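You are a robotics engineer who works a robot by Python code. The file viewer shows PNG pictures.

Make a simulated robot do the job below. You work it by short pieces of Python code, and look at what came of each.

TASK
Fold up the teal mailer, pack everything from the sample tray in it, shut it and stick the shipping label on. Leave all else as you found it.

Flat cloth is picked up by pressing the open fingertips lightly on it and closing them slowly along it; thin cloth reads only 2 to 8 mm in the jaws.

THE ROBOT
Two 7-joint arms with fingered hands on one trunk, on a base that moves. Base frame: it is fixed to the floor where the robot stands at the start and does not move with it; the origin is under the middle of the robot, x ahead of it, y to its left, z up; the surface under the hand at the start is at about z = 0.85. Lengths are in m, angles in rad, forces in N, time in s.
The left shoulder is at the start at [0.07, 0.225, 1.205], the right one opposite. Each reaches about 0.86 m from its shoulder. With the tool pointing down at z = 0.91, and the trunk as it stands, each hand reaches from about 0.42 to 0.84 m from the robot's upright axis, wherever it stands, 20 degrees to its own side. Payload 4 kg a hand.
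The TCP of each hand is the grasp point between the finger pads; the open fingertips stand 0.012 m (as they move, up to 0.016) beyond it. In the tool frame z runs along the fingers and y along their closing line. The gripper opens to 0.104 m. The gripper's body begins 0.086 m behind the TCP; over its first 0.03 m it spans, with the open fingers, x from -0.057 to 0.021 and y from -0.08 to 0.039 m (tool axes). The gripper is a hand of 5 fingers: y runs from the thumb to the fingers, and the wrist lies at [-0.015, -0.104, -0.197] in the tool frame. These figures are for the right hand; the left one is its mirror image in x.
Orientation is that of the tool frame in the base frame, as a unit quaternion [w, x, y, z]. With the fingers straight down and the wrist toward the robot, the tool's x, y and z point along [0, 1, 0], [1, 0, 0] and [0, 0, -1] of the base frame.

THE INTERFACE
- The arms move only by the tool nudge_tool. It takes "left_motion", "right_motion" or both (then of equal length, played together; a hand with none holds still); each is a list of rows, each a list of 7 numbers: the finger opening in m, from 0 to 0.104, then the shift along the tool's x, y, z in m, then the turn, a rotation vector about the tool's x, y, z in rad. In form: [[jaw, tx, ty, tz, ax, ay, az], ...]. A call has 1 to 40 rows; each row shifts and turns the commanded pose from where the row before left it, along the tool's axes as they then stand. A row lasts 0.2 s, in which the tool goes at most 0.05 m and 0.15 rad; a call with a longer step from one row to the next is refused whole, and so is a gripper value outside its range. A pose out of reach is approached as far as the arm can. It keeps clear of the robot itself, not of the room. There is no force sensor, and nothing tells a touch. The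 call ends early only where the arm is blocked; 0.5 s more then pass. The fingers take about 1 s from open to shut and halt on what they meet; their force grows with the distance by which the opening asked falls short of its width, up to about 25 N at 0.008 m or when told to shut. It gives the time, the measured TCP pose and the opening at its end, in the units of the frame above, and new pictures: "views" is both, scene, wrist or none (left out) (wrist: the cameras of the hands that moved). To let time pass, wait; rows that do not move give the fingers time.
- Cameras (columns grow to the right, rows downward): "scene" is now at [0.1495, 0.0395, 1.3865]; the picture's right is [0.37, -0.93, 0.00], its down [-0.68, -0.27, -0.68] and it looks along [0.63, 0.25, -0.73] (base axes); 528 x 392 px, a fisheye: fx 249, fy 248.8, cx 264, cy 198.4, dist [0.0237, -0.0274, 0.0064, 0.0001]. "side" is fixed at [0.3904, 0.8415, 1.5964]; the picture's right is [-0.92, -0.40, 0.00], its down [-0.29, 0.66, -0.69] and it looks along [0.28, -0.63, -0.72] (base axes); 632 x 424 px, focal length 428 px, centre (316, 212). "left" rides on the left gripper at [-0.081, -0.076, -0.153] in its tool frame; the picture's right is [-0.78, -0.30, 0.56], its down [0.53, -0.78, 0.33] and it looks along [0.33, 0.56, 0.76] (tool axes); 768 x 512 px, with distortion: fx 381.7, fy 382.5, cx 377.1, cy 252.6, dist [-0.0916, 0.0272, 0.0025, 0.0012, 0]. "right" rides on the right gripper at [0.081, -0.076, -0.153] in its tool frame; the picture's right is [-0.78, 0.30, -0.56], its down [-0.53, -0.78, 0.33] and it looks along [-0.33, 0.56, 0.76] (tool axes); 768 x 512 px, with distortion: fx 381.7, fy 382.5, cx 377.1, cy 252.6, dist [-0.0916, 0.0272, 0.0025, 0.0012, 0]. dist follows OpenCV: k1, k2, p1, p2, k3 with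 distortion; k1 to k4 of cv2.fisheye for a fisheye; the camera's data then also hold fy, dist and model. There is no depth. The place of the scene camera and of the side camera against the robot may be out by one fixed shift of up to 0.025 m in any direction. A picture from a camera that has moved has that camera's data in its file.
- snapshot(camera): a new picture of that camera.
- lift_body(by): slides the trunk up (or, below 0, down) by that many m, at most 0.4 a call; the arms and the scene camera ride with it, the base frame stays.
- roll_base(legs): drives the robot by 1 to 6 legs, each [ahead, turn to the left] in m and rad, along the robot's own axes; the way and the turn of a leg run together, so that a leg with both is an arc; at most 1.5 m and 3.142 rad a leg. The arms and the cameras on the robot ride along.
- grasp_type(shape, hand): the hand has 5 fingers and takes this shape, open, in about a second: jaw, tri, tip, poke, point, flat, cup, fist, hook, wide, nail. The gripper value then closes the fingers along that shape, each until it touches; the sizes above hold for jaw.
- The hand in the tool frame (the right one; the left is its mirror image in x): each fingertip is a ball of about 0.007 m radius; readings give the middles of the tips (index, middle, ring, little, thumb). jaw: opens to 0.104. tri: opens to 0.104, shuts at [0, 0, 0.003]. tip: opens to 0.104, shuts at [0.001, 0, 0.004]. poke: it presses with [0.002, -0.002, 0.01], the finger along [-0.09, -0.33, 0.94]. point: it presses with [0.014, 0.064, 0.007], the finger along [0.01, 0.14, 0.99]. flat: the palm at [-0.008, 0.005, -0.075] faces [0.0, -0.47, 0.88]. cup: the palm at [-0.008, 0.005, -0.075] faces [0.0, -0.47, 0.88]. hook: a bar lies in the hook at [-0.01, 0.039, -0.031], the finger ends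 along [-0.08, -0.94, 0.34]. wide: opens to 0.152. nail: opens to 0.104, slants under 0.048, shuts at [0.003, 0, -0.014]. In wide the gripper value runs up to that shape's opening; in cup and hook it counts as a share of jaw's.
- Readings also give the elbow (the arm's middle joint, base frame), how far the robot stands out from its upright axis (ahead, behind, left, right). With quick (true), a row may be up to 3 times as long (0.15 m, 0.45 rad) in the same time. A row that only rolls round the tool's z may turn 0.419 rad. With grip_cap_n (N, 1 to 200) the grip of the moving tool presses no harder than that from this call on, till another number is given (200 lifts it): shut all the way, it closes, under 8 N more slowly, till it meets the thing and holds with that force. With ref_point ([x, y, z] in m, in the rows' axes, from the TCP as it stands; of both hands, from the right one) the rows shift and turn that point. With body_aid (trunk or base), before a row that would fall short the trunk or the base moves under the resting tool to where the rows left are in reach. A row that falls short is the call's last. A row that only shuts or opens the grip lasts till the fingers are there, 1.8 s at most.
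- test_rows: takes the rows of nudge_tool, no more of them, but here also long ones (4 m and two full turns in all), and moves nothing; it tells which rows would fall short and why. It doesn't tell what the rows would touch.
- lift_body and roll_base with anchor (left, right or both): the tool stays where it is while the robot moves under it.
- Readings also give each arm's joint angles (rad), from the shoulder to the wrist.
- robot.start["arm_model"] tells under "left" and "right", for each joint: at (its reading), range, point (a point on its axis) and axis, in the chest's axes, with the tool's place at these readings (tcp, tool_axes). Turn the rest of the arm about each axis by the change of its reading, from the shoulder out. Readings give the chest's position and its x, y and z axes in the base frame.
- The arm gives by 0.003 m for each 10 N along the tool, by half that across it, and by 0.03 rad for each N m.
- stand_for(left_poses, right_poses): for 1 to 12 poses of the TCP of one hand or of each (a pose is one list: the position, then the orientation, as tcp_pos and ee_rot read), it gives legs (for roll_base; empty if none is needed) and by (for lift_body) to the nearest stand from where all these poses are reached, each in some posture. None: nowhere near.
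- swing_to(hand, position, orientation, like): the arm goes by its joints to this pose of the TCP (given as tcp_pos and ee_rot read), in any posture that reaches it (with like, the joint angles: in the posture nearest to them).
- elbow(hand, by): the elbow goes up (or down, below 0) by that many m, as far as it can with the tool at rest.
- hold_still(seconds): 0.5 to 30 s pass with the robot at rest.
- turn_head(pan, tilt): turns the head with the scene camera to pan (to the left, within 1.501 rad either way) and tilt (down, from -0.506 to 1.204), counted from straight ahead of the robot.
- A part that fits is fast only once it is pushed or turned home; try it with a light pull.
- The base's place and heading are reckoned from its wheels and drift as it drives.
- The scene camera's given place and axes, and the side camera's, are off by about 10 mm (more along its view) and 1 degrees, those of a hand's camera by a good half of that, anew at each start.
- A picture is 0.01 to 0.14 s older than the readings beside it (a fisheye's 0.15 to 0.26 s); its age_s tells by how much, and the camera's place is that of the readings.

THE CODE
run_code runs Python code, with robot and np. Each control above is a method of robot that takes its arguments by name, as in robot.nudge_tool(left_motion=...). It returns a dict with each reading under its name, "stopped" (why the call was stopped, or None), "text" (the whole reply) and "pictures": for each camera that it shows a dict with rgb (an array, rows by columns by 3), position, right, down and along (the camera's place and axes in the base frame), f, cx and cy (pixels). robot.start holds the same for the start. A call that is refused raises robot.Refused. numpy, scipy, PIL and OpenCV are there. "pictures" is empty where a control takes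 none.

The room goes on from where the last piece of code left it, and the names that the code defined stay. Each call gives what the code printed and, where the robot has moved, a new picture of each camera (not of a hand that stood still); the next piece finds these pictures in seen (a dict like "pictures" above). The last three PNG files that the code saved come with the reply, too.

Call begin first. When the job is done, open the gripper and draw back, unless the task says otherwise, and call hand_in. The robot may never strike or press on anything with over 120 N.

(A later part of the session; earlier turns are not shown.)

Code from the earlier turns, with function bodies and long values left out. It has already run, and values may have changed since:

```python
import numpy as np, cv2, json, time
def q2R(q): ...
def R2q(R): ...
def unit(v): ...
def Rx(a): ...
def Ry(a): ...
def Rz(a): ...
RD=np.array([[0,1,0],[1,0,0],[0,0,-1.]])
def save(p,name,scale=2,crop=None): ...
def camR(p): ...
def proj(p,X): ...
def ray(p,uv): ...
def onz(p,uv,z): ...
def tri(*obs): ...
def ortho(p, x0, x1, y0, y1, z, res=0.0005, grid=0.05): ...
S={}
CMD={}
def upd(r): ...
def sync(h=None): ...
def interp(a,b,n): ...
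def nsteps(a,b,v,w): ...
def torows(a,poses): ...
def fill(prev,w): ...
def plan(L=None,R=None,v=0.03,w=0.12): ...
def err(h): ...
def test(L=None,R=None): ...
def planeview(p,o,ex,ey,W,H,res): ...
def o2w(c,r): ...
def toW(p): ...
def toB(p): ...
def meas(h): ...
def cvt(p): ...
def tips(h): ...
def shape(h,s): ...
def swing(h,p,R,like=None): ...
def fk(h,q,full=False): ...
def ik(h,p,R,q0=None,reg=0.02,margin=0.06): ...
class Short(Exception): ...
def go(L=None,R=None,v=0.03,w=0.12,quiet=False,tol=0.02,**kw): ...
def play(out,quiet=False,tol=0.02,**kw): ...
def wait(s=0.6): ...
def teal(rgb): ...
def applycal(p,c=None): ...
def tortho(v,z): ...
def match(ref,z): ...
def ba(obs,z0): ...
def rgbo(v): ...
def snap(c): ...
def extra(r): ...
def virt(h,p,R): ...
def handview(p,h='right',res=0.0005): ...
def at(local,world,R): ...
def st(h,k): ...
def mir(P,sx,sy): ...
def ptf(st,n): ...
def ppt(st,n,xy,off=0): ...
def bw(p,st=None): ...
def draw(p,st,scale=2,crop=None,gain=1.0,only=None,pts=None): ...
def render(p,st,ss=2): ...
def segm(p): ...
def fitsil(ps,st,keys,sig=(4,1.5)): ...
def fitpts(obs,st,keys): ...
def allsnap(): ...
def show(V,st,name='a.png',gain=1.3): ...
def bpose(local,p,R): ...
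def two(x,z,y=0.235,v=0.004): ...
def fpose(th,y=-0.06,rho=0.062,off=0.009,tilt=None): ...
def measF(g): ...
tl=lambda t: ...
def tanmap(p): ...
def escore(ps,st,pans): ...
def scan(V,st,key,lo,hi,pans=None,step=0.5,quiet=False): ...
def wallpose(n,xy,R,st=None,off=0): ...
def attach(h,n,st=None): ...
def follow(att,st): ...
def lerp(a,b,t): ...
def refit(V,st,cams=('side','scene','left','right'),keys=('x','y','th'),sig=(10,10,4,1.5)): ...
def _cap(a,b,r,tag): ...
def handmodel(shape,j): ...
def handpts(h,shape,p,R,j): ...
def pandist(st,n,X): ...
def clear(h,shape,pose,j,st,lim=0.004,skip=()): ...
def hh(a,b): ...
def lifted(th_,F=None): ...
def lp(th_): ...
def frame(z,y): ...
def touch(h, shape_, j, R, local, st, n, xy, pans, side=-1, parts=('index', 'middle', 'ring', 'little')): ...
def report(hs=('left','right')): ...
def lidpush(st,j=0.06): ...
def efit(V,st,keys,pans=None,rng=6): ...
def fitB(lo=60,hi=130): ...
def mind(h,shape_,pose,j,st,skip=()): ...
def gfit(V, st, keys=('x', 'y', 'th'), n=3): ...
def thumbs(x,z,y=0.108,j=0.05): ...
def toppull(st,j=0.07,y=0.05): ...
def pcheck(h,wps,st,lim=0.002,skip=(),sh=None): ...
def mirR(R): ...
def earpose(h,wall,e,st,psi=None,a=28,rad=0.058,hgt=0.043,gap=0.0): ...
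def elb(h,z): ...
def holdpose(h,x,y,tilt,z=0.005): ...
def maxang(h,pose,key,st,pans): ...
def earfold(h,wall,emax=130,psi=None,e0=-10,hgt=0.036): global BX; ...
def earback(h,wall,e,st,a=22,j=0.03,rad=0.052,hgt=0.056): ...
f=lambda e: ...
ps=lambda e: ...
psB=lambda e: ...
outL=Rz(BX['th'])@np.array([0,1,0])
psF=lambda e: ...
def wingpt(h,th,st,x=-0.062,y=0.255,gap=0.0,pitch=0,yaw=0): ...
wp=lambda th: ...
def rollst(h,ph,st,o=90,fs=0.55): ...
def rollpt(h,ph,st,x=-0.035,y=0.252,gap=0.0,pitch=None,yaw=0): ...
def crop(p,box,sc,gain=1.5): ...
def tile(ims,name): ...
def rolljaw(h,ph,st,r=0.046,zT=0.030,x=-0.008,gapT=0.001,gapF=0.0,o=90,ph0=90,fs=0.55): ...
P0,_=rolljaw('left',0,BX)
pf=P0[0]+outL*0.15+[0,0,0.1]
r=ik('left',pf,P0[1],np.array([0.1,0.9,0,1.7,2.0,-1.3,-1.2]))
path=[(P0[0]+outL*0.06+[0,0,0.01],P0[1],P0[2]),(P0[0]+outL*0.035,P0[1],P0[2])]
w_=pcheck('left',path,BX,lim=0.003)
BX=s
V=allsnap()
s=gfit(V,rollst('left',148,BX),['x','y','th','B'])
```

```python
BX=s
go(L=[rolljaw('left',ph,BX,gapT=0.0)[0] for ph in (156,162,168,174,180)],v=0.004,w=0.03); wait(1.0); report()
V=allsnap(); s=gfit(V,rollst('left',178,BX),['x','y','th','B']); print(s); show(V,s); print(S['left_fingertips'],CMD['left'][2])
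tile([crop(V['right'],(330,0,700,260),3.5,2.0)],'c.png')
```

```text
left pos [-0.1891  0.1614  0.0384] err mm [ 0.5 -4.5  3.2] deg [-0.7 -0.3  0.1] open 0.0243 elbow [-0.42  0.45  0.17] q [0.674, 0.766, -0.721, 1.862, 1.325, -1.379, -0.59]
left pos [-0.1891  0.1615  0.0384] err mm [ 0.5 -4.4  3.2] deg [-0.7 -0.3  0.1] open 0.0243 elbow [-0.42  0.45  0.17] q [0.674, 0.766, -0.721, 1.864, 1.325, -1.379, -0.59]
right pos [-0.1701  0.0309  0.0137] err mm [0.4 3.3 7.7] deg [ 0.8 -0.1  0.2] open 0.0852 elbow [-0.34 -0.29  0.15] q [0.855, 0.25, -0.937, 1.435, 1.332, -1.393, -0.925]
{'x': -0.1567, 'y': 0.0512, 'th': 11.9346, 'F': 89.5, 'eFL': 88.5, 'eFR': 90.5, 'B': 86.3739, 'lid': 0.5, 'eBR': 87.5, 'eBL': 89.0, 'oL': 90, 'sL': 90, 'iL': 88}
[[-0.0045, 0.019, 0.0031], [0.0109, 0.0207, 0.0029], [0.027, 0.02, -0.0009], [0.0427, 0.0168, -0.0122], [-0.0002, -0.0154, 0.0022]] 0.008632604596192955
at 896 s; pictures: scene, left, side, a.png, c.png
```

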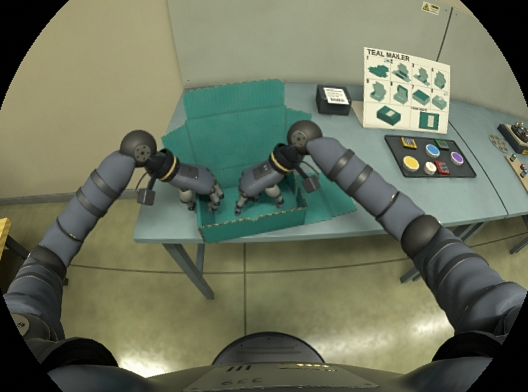

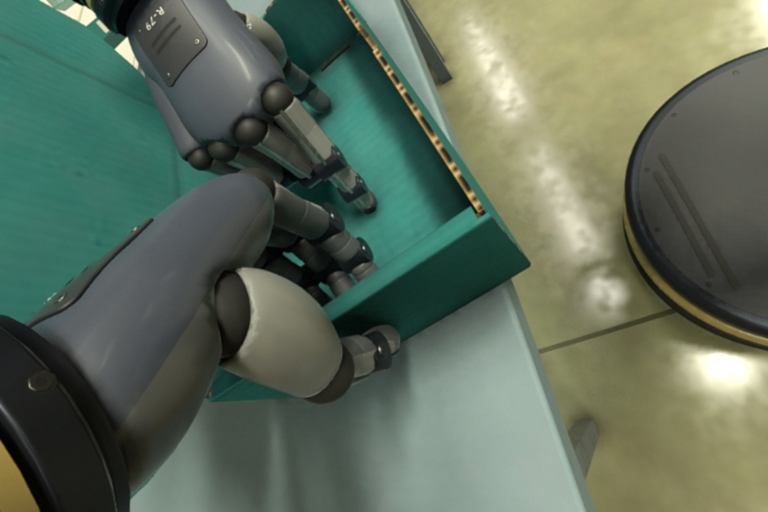

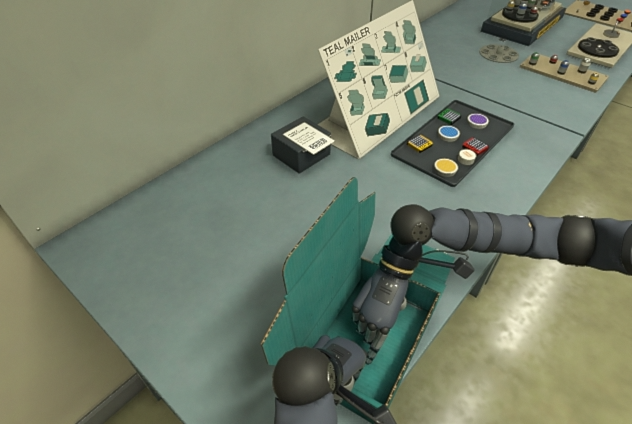

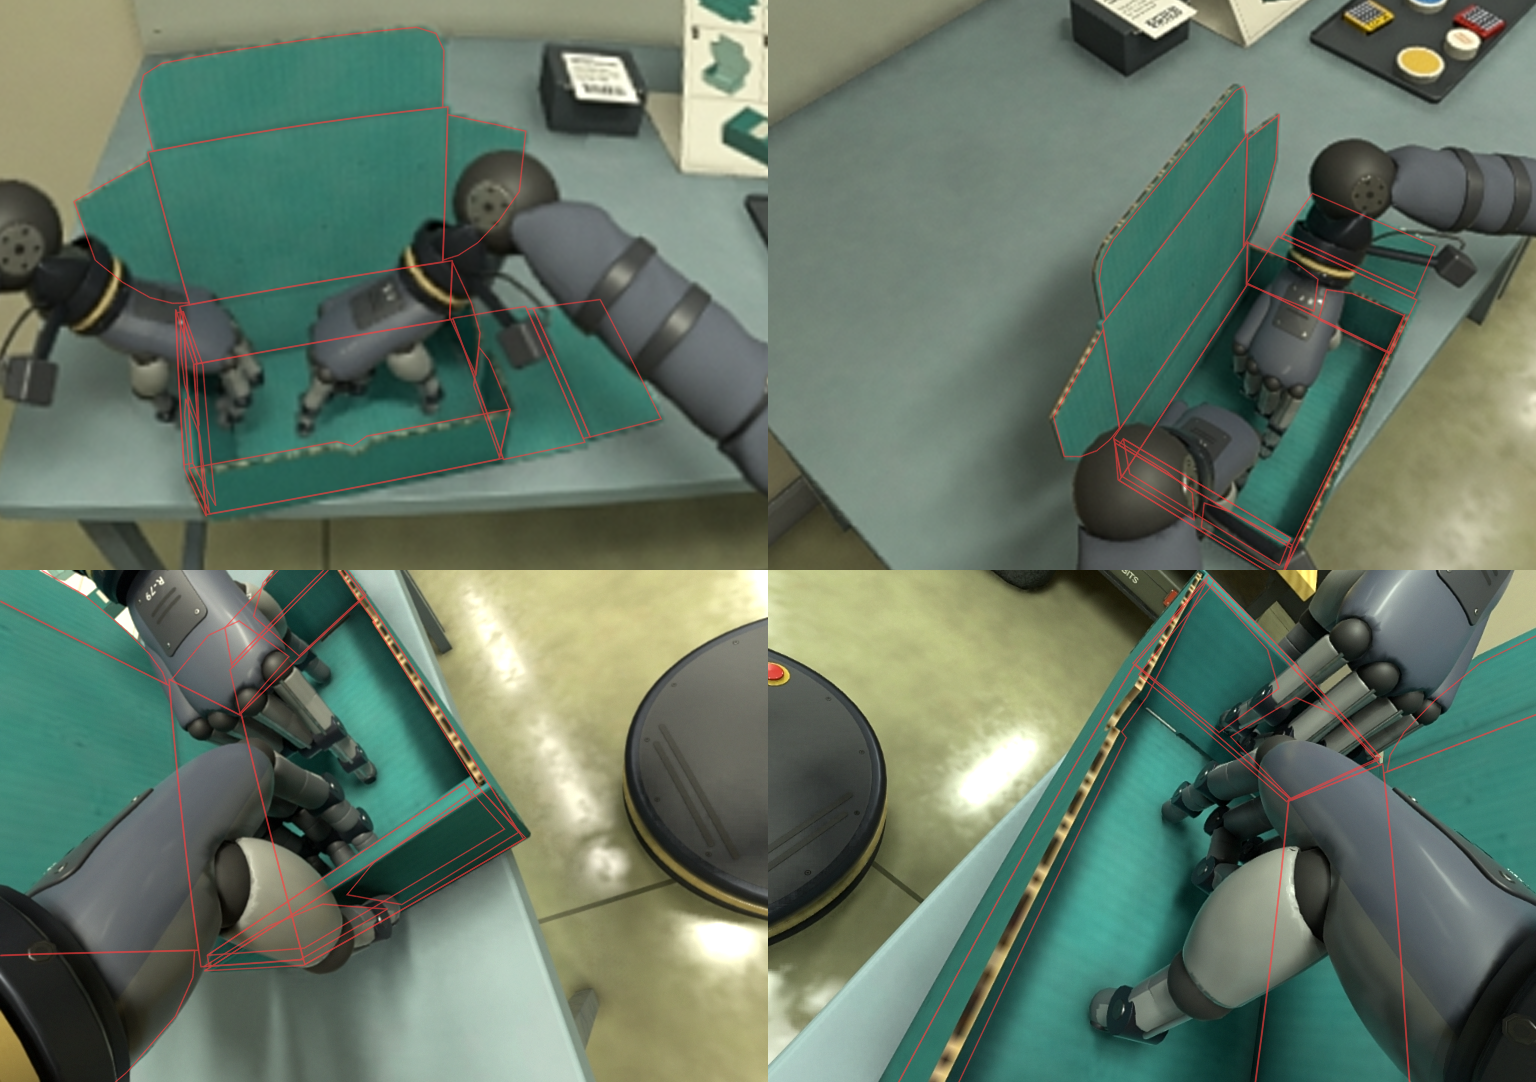

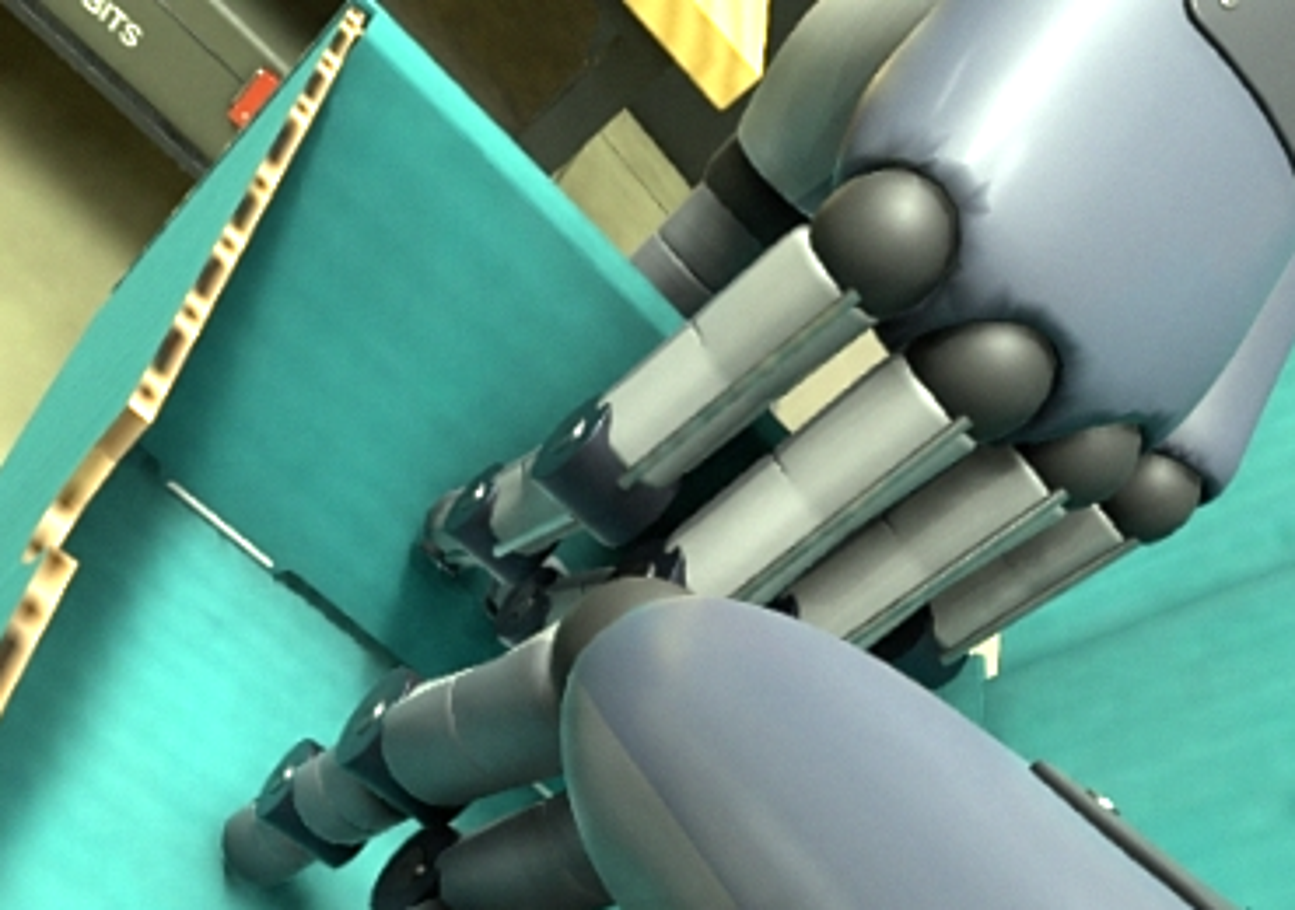

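```python
BX=dict(s,sL=85,iL=76)
Pj=rolljaw('left',158,BX,gapT=0.0)[0]
go(L=[Pj],v=0.004,w=0.03)
tgt=CMD['right'][0].copy(); CMD['right'][0]=tgt+[0,0.002,0.006]
go(R=[(tgt,None)],v=0.003); wait(); report()
for r_ in (0.055,0.06,0.063):
  for ph in (158,180):
    P,s2=rolljaw('left',ph,BX,r=r_,zT=0.0735-r_+(0.004 if ph<170 else 0),gapT=0)
    print(r_,ph,P[0],round(P[2],4),clear('left','jaw',P[:2],P[2],s2,0.008))
```

```text
left pos [-0.1883  0.1599  0.04  ] err mm [-0.7  1.2  1.3] deg [-0.1 -0.   0. ] open 0.0256 elbow [-0.45  0.46  0.16] q [0.552, 0.808, -0.614, 1.852, 1.47, -1.229, -0.737]
right pos [-0.1706  0.03    0.0126] err mm [-0.1  2.4  6.6] deg [ 0.8 -0.2  0.3] open 0.0854 elbow [-0.35 -0.29  0.15] q [0.852, 0.253, -0.937, 1.436, 1.332, -1.391, -0.93]
left pos [-0.1895  0.1594  0.0402] err mm [-1.9  0.8  1.5] deg [-0.1 -0.   0. ] open 0.0256 elbow [-0.45  0.46  0.16] q [0.552, 0.808, -0.614, 1.85, 1.47, -1.229, -0.738]
right pos [-0.1704  0.0304  0.0126] err mm [0.  2.7 6.6] deg [ 0.9 -0.2  0.3] open 0.0848 elbow [-0.35 -0.29  0.15] q [0.852, 0.253, -0.935, 1.436, 1.333, -1.391, -0.93]
0.055 158 [-0.1872  0.1569  0.0308] 0.0286 ['thumbtip-eFL 0', 'thumbtip-eBL 7', 'thumb-oL 8', 'thumbtip-oL -1', 'indextip-iL -1', 'littletip-iL 4', 'middletip-iL -1', 'ringtip-iL 0']
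0.055 180 [-0.1892  0.1664  0.025 ] 0.0085 ['indextip-eFL 6', 'middletip-eFL 7', 'thumbtip-eFL -0', 'littletip-eBL 5', 'middletip-eBL 5', 'ringtip-eBL 5', 'thumbtip-eBL 7', 'indextip-oL 7', 'littletip-oL 7', 'middletip-oL 7', 'ringtip-oL 7', 'thumbtip-oL -2', 'index-iL 6', 'indextip-iL -1', 'littletip-iL -1', 'middletip-iL -1', 'ringtip-iL -1', 'thumbtip-iL 7']
0.06 158 [-0.187  0.156  0.026] 0.0305 ['thumbtip-eFL 0', 'thumbtip-eBL 7', 'thumb-oL 7', 'thumbtip-oL -1', 'indextip-iL -1', 'littletip-iL 4', 'middletip-iL -1', 'ringtip-iL 0']
0.06 180 [-0.1892  0.1664  0.02  ] 0.0085 ['indextip-base 6', 'middletip-base 6', 'indextip-eFL 6', 'middletip-eFL 7', 'thumbtip-eFL -0', 'littletip-eBL 5', 'middletip-eBL 5', 'ringtip-eBL 5', 'thumbtip-eBL 7', 'indextip-oL 7', 'littletip-oL 7', 'middletip-oL 7', 'ringtip-oL 7', 'thumbtip-oL -2', 'index-iL 6', 'indextip-iL -1', 'littletip-iL -1', 'middletip-iL -1', 'ringtip-iL -1', 'thumbtip-iL 7']
0.063 158 [-0.1869  0.1555  0.0231] 0.0317 ['thumbtip-eFL 0', 'thumbtip-eBL 7', 'thumb-oL 8', 'thumbtip-oL -1', 'indextip-iL -1', 'littletip-iL 4', 'middletip-iL -1', 'ringtip-iL 0']
0.063 180 [-0.1892  0.1664  0.017 ] 0.0085 ['indextip-base 3', 'middletip-base 3', 'ringtip-base 7', 'thumbtip-base 6', 'indextip-eFL 6', 'middletip-eFL 7', 'thumbtip-eFL -0', 'littletip-eBL 5', 'middletip-eBL 5', 'ringtip-eBL 5', 'thumbtip-eBL 6', 'indextip-oL 7', 'littletip-oL 7', 'middletip-oL 7', 'ringtip-oL 7', 'thumbtip-oL -2', 'index-iL 6', 'indextip-iL -1', 'littletip-iL -1', 'middletip-iL -1', 'ringtip-iL -1', 'thumbtip-iL 7', 'indextip-table 5', 'middletip-table 5', 'thumbtip-table 5']
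at 902 s; pictures: scene, left, side
```

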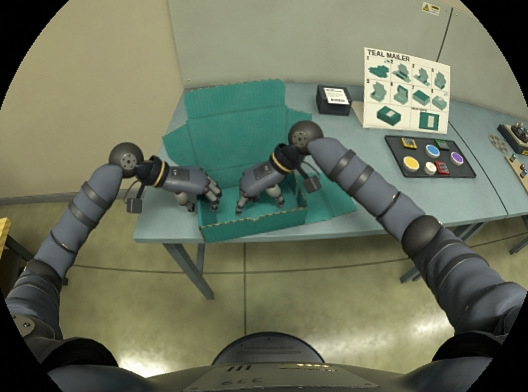

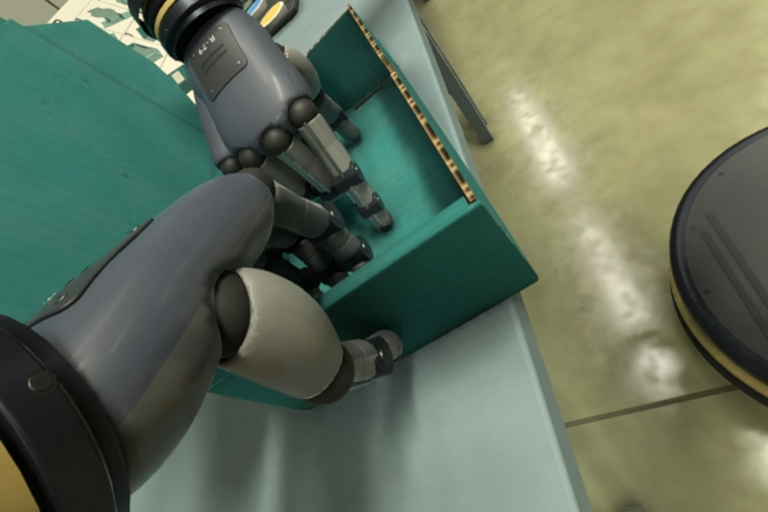

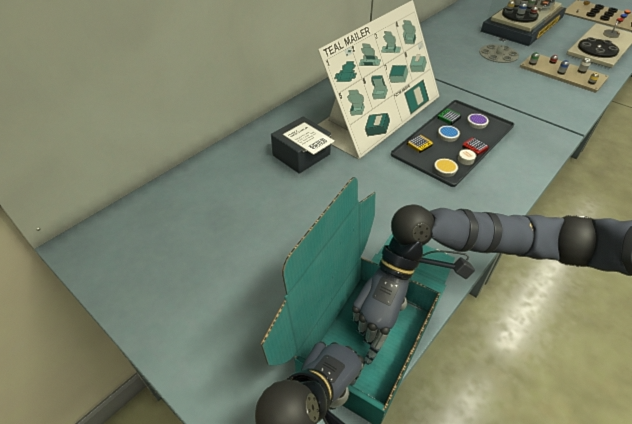

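```python
print(S['chest position'],S['trunk travel left (down, up)'])
for k in range(4):
    go(R=[(CMD['right'][0]+[0,0,0.005],None)],v=0.005,quiet=True); wait()
    print(CMD['right'][0],meas('right')[0],S['right_opening'],tips('right')[[0,4]][:,2],'left',meas('left')[0])
V=allsnap(); show(V,BX)
```

```text
[-0.059, 0.59, 1.2041] [-0.7, 0.24]
[-0.1705  0.0276  0.011 ] [-0.1712  0.0298  0.0119] 0.0853 [0.0089 0.0093] left [-0.1887  0.1591  0.0394]
[-0.1705  0.0276  0.016 ] [-0.1706  0.0271  0.0128] 0.0877 [0.0097 0.0111] left [-0.1881  0.1588  0.0392]
[-0.1705  0.0276  0.021 ] [-0.1694  0.0268  0.0158] 0.0893 [0.0141 0.0145] left [-0.188   0.1588  0.0391]
[-0.1705  0.0276  0.026 ] [-0.1697  0.026   0.0212] 0.0893 [0.0195 0.0199] left [-0.188   0.1588  0.0391]
at 909 s; pictures: scene, right, side, a.png
```

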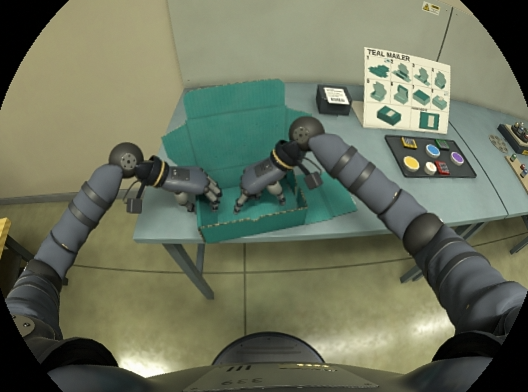

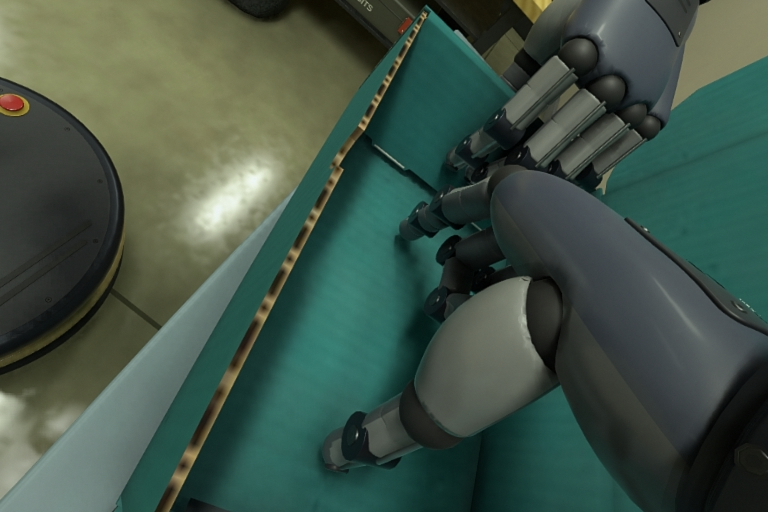

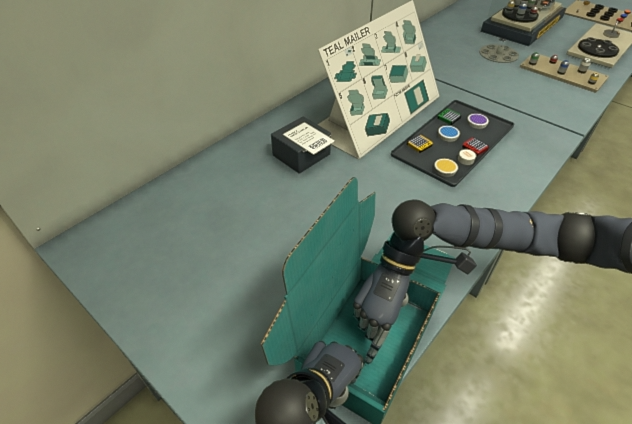

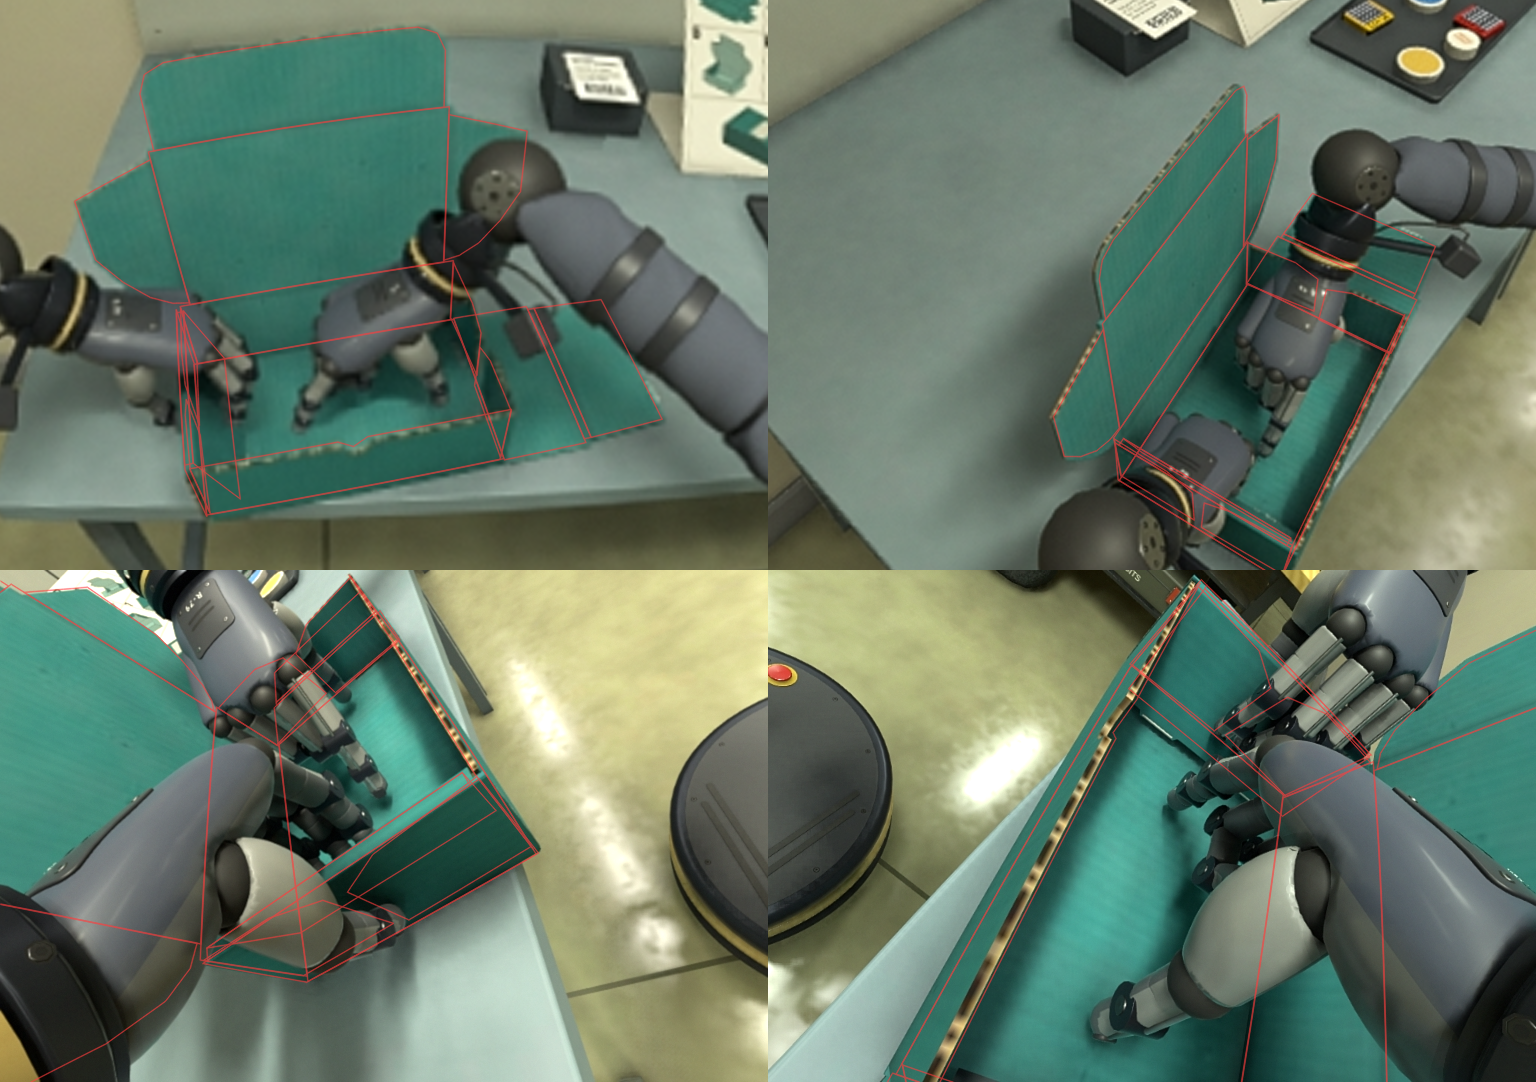

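```python
CMD['right'][0]=CMD['right'][0]+[0,-0.002,-0.006]
go(R=[holdpose('right',-0.015,-0.02,0,0.0042)],v=0.005)
def pinch(h,j,z,st,x=-0.008,tilt=0,yT=0.1322):
    # thumb ball at yT (outside), fingers inside, balls at height z
    sg=1 if h=='left' else -1
    R=Rz(-90)@Ry(-tilt)@RD
    if h=='right': R=mirR(R)
    R=Rz(st['th'])@R
    T=np.array([st['x'],st['y'],0])+Rz(st['th'])@np.array([x,sg*yT,z])
    return (at([0,-j/2-0.008,0.0025],T,R),R,j)
P=pinch('left',0.036,0.034,BX,tilt=3); print(P[0],CMD['left'][0]); print(P[1]); print(CMD['left'][1])
go(L=[P],v=0.004); go(L=[pinch('left',0.036,0.018,BX,tilt=0)],v=0.004); wait()
go(L=[pinch('left',j,0.018,BX) for j in (0.030,0.025,0.02)],v=0.002,grip_cap_n=200); wait(1.0); report()
V=allsnap(); tile([crop(V['right'],(330,0,700,260),3,2.0)],'c.png'); print(S['left_fingertips'])
```

```text
right pos [-0.1679  0.0283  0.0107] err mm [-0.6 -0.2  4. ] deg [ 0.  -0.1  0. ] open 0.0893 elbow [-0.34 -0.29  0.15] q [0.855, 0.25, -0.939, 1.428, 1.321, -1.395, -0.918]
[-0.1865  0.1536  0.0379] [-0.1876  0.1587  0.0387]
[[ 0.9784  0.2065  0.0108]
 [ 0.2068 -0.977  -0.0512]
 [ 0.      0.0523 -0.9986]]
[[ 0.9784  0.2056  0.0225]
 [ 0.2068 -0.9726 -0.1063]
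 [-0.      0.1087 -0.9941]]
left pos [-0.1857  0.1538  0.0378] err mm [ 0.9  0.2 -0.1] deg [-0.2 -0.2 -0.1] open 0.032 elbow [-0.44  0.45  0.16] q [0.593, 0.782, -0.654, 1.85, 1.412, -1.267, -0.686]
left pos [-0.1865  0.1551  0.0212] err mm [0.  1.7 0.7] deg [-0.2 -0.1  0. ] open 0.0352 elbow [-0.44  0.45  0.16] q [0.6, 0.764, -0.691, 1.829, 1.361, -1.279, -0.675]
left pos [-0.1882  0.1618  0.0193] err mm [-0.   0.6 -1.2] deg [-0.3  0.  -0.1] open 0.0227 elbow [-0.44  0.45  0.16] q [0.59, 0.782, -0.682, 1.834, 1.375, -1.276, -0.689]
left pos [-0.1882  0.1616  0.0196] err mm [-0.   0.4 -0.9] deg [-0.1  0.1 -0.1] open 0.0219 elbow [-0.44  0.45  0.16] q [0.59, 0.782, -0.682, 1.834, 1.375, -1.276, -0.688]
right pos [-0.1667  0.0291  0.0117] err mm [0.6 0.6 5. ] deg [ 0.7 -0.   0.3] open 0.0853 elbow [-0.34 -0.29  0.15] q [0.855, 0.248, -0.935, 1.428, 1.33, -1.393, -0.923]
[[-0.0066, 0.0178, 0.0038], [0.0112, 0.0186, 0.0034], [0.0279, 0.0181, 0.0011], [0.043, 0.0151, -0.0118], [-0.0007, -0.0168, 0.0014]]
at 919 s; pictures: scene, right, left, side, c.png
```

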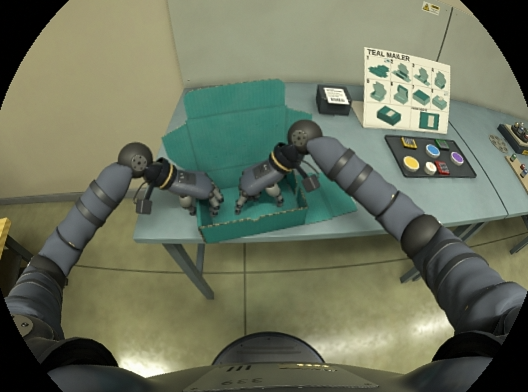

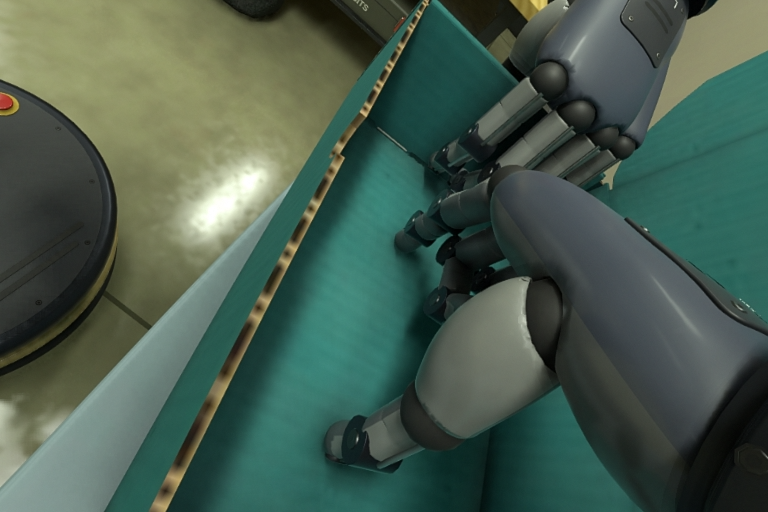

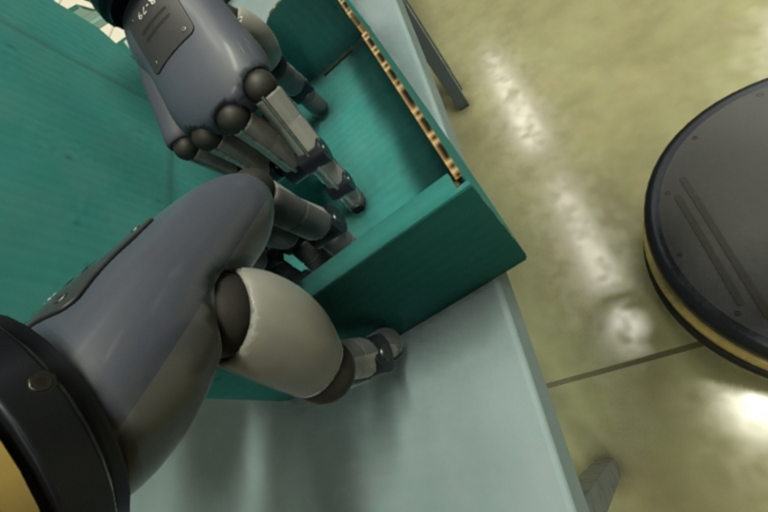

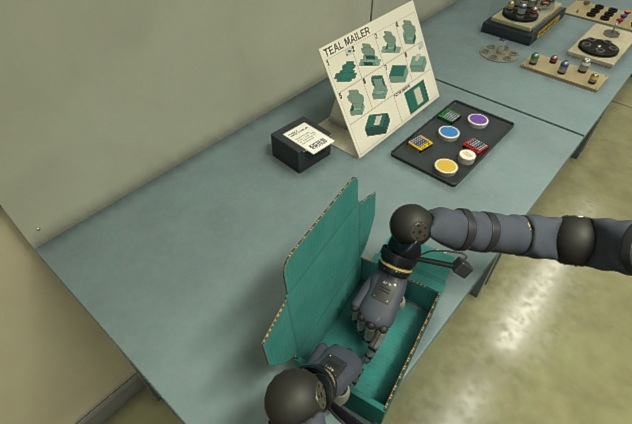

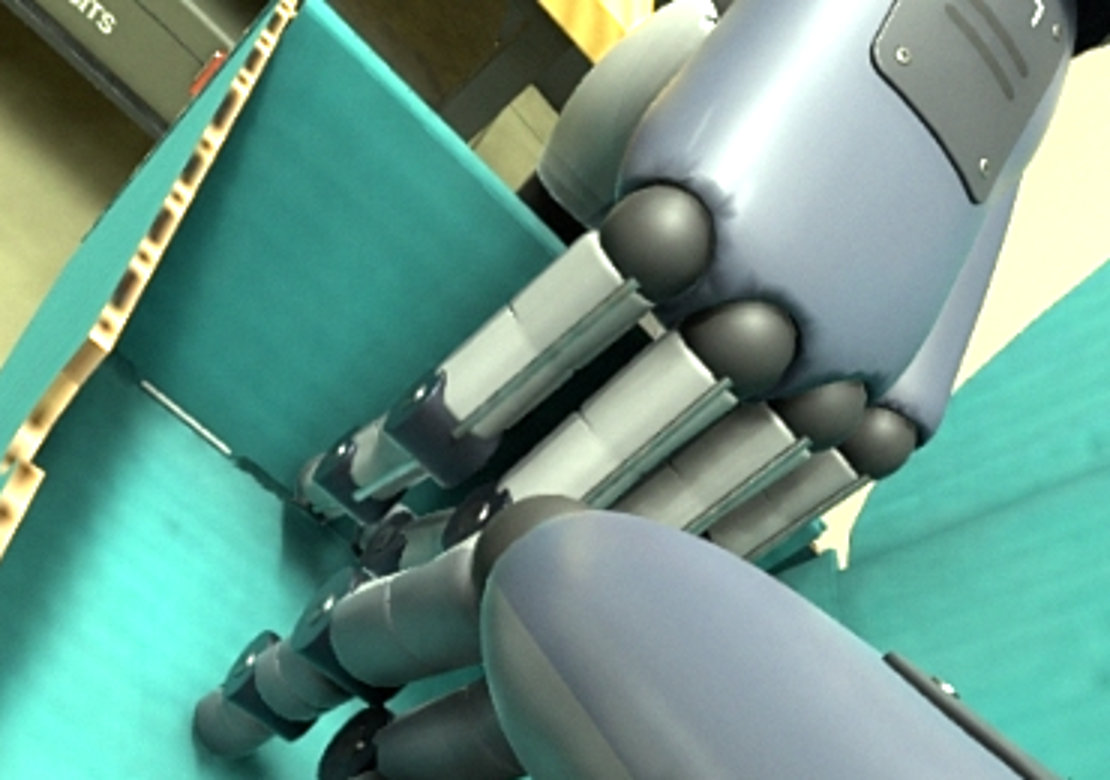

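```python
for j in (0.015,0.011,0.007):
    go(L=[pinch('left',j,0.018,BX)],v=0.002); wait(0.6); print(j,S['left_opening'])
report()
V=allsnap(); tile([crop(V['right'],(330,0,700,260),3,2.0)],'c.png'); print(S['left_fingertips'])
```

```text
left pos [-0.1885  0.1636  0.0208] err mm [ 0.2 -0.1  0.3] deg [-0.1  0.1 -0.2] open 0.0192 elbow [-0.44  0.45  0.16] q [0.588, 0.785, -0.681, 1.834, 1.381, -1.276, -0.695]
0.015 0.0182
left pos [-0.1894  0.1659  0.0204] err mm [-0.3  0.2 -0.1] deg [-0.1  0.1 -0.1] open 0.0122 elbow [-0.44  0.45  0.16] q [0.588, 0.791, -0.677, 1.836, 1.384, -1.278, -0.695]
0.011 0.0117
left pos [-0.1889  0.1665  0.0223] err mm [ 0.6 -1.2  1.8] deg [-0.3 -0.1 -0.2] open 0.0105 elbow [-0.44  0.45  0.16] q [0.588, 0.794, -0.674, 1.838, 1.388, -1.278, -0.698]
0.007 0.0098
left pos [-0.1889  0.1667  0.0225] err mm [ 0.6 -0.9  2. ] deg [-0.2 -0.1 -0.2] open 0.0098 elbow [-0.44  0.45  0.16] q [0.59, 0.794, -0.675, 1.838, 1.388, -1.279, -0.698]
right pos [-0.1684  0.0302  0.0125] err mm [-1.2  1.6  5.8] deg [0.7 0.1 0. ] open 0.0866 elbow [-0.34 -0.29  0.15] q [0.855, 0.248, -0.934, 1.429, 1.326, -1.391, -0.918]
[[-0.0058, 0.0116, 0.0029], [0.0108, 0.0111, 0.0035], [0.0262, 0.0104, 0.0001], [0.0428, 0.0108, -0.0118], [-0.0002, -0.0106, 0.0024]]
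at 926 s; pictures: scene, left, side, c.png
```

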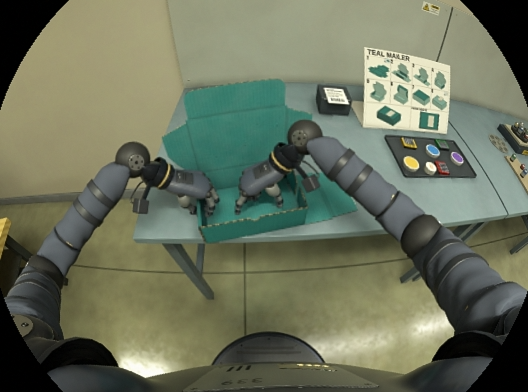

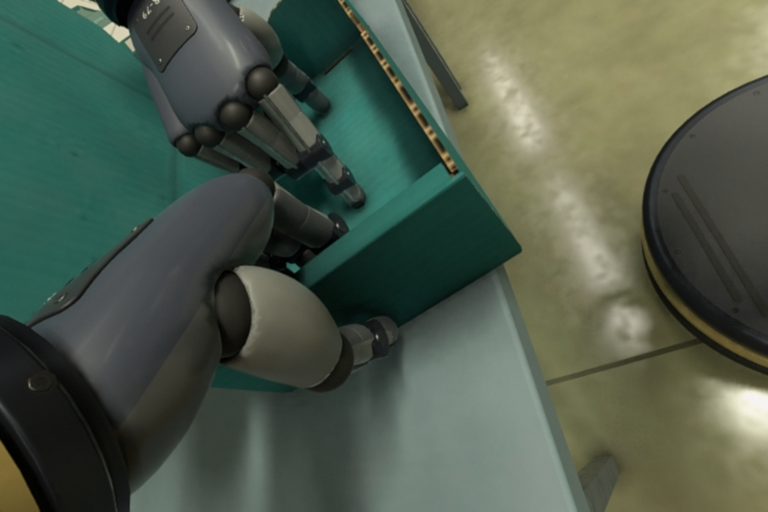

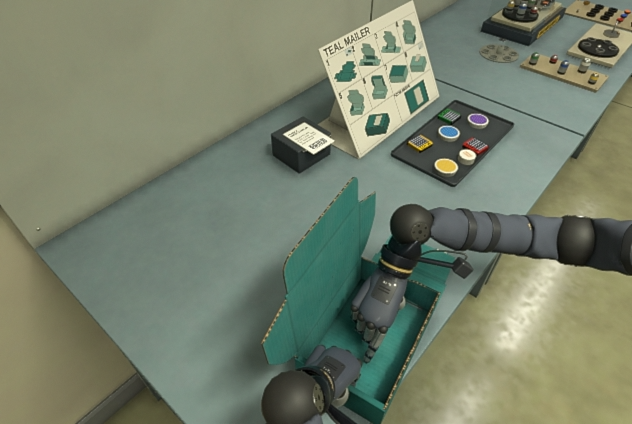

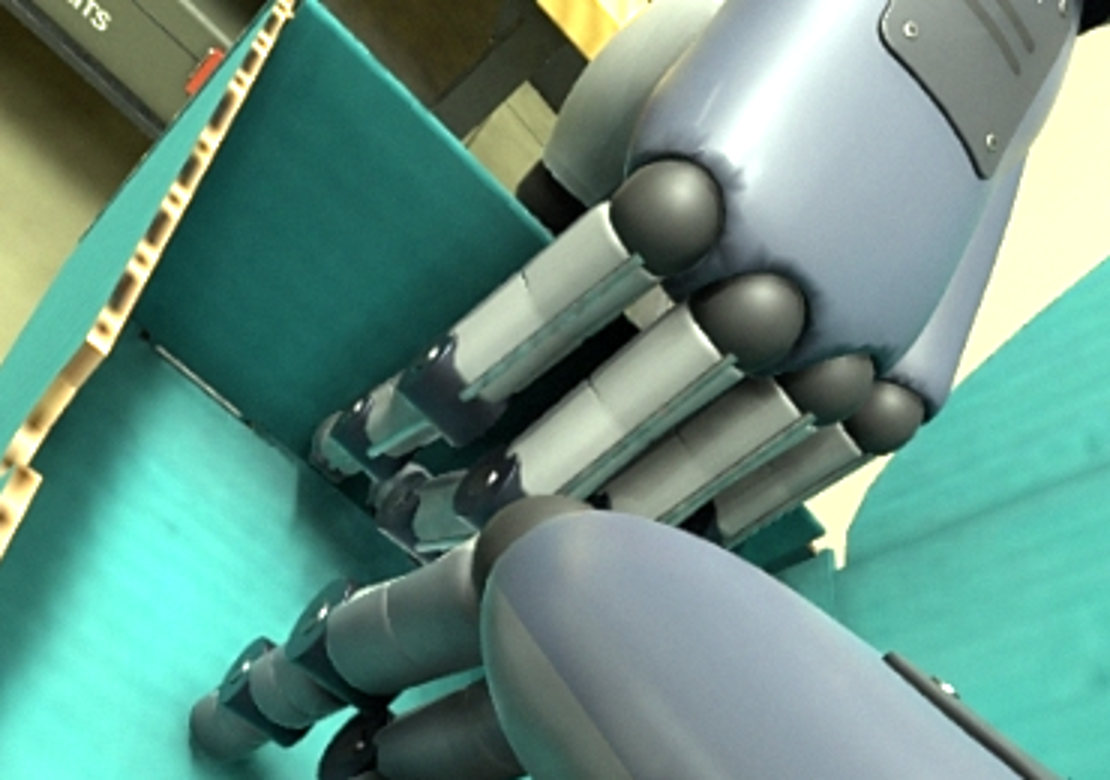

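```python
P=pinch('left',0.008,0.018,BX)
go(L=[(P[0],P[1],0.0)],v=0.002); wait(1.0); print(S['left_opening'],S['left_fingertips'])
V1=allsnap()
go(L=[(P[0],P[1],0.016)],v=0.002); wait(1.0)
V2=allsnap()
go(L=[(P[0]-outL*0.008,P[1],0.05)],v=0.004); wait(1.5)
V=allsnap(); tile([crop(v['right'],(340,0,560,200),2.4,2.2) for v in (V1,V2,V)],'c.png'); show(V,dict(BX,sL=90,iL=90))
```

```text
left pos [-0.1898  0.167   0.0227] err mm [-0.4 -0.2  2.2] deg [-0.2 -0.1 -0.2] open 0.0075 elbow [-0.44  0.45  0.16] q [0.588, 0.794, -0.675, 1.836, 1.388, -1.279, -0.7]
0.0072 [[-0.0082, 0.0092, 0.0036], [0.011, 0.01, 0.0027], [0.0268, 0.0101, -0.0003], [0.0428, 0.0098, -0.0118], [-0.0005, -0.0086, 0.0016]]
left pos [-0.188   0.1675  0.0206] err mm [1.4 0.3 0.1] deg [-0.2 -0.1  0. ] open 0.0181 elbow [-0.44  0.45  0.16] q [0.585, 0.796, -0.674, 1.831, 1.388, -1.276, -0.702]
left pos [-0.1876  0.1594  0.0202] err mm [ 0.1  0.1 -0.3] deg [-0.2 -0.1  0. ] open 0.0481 elbow [-0.44  0.45  0.16] q [0.595, 0.775, -0.686, 1.831, 1.372, -1.278, -0.684]
at 935 s; pictures: scene, left, side, c.png, a.png
```

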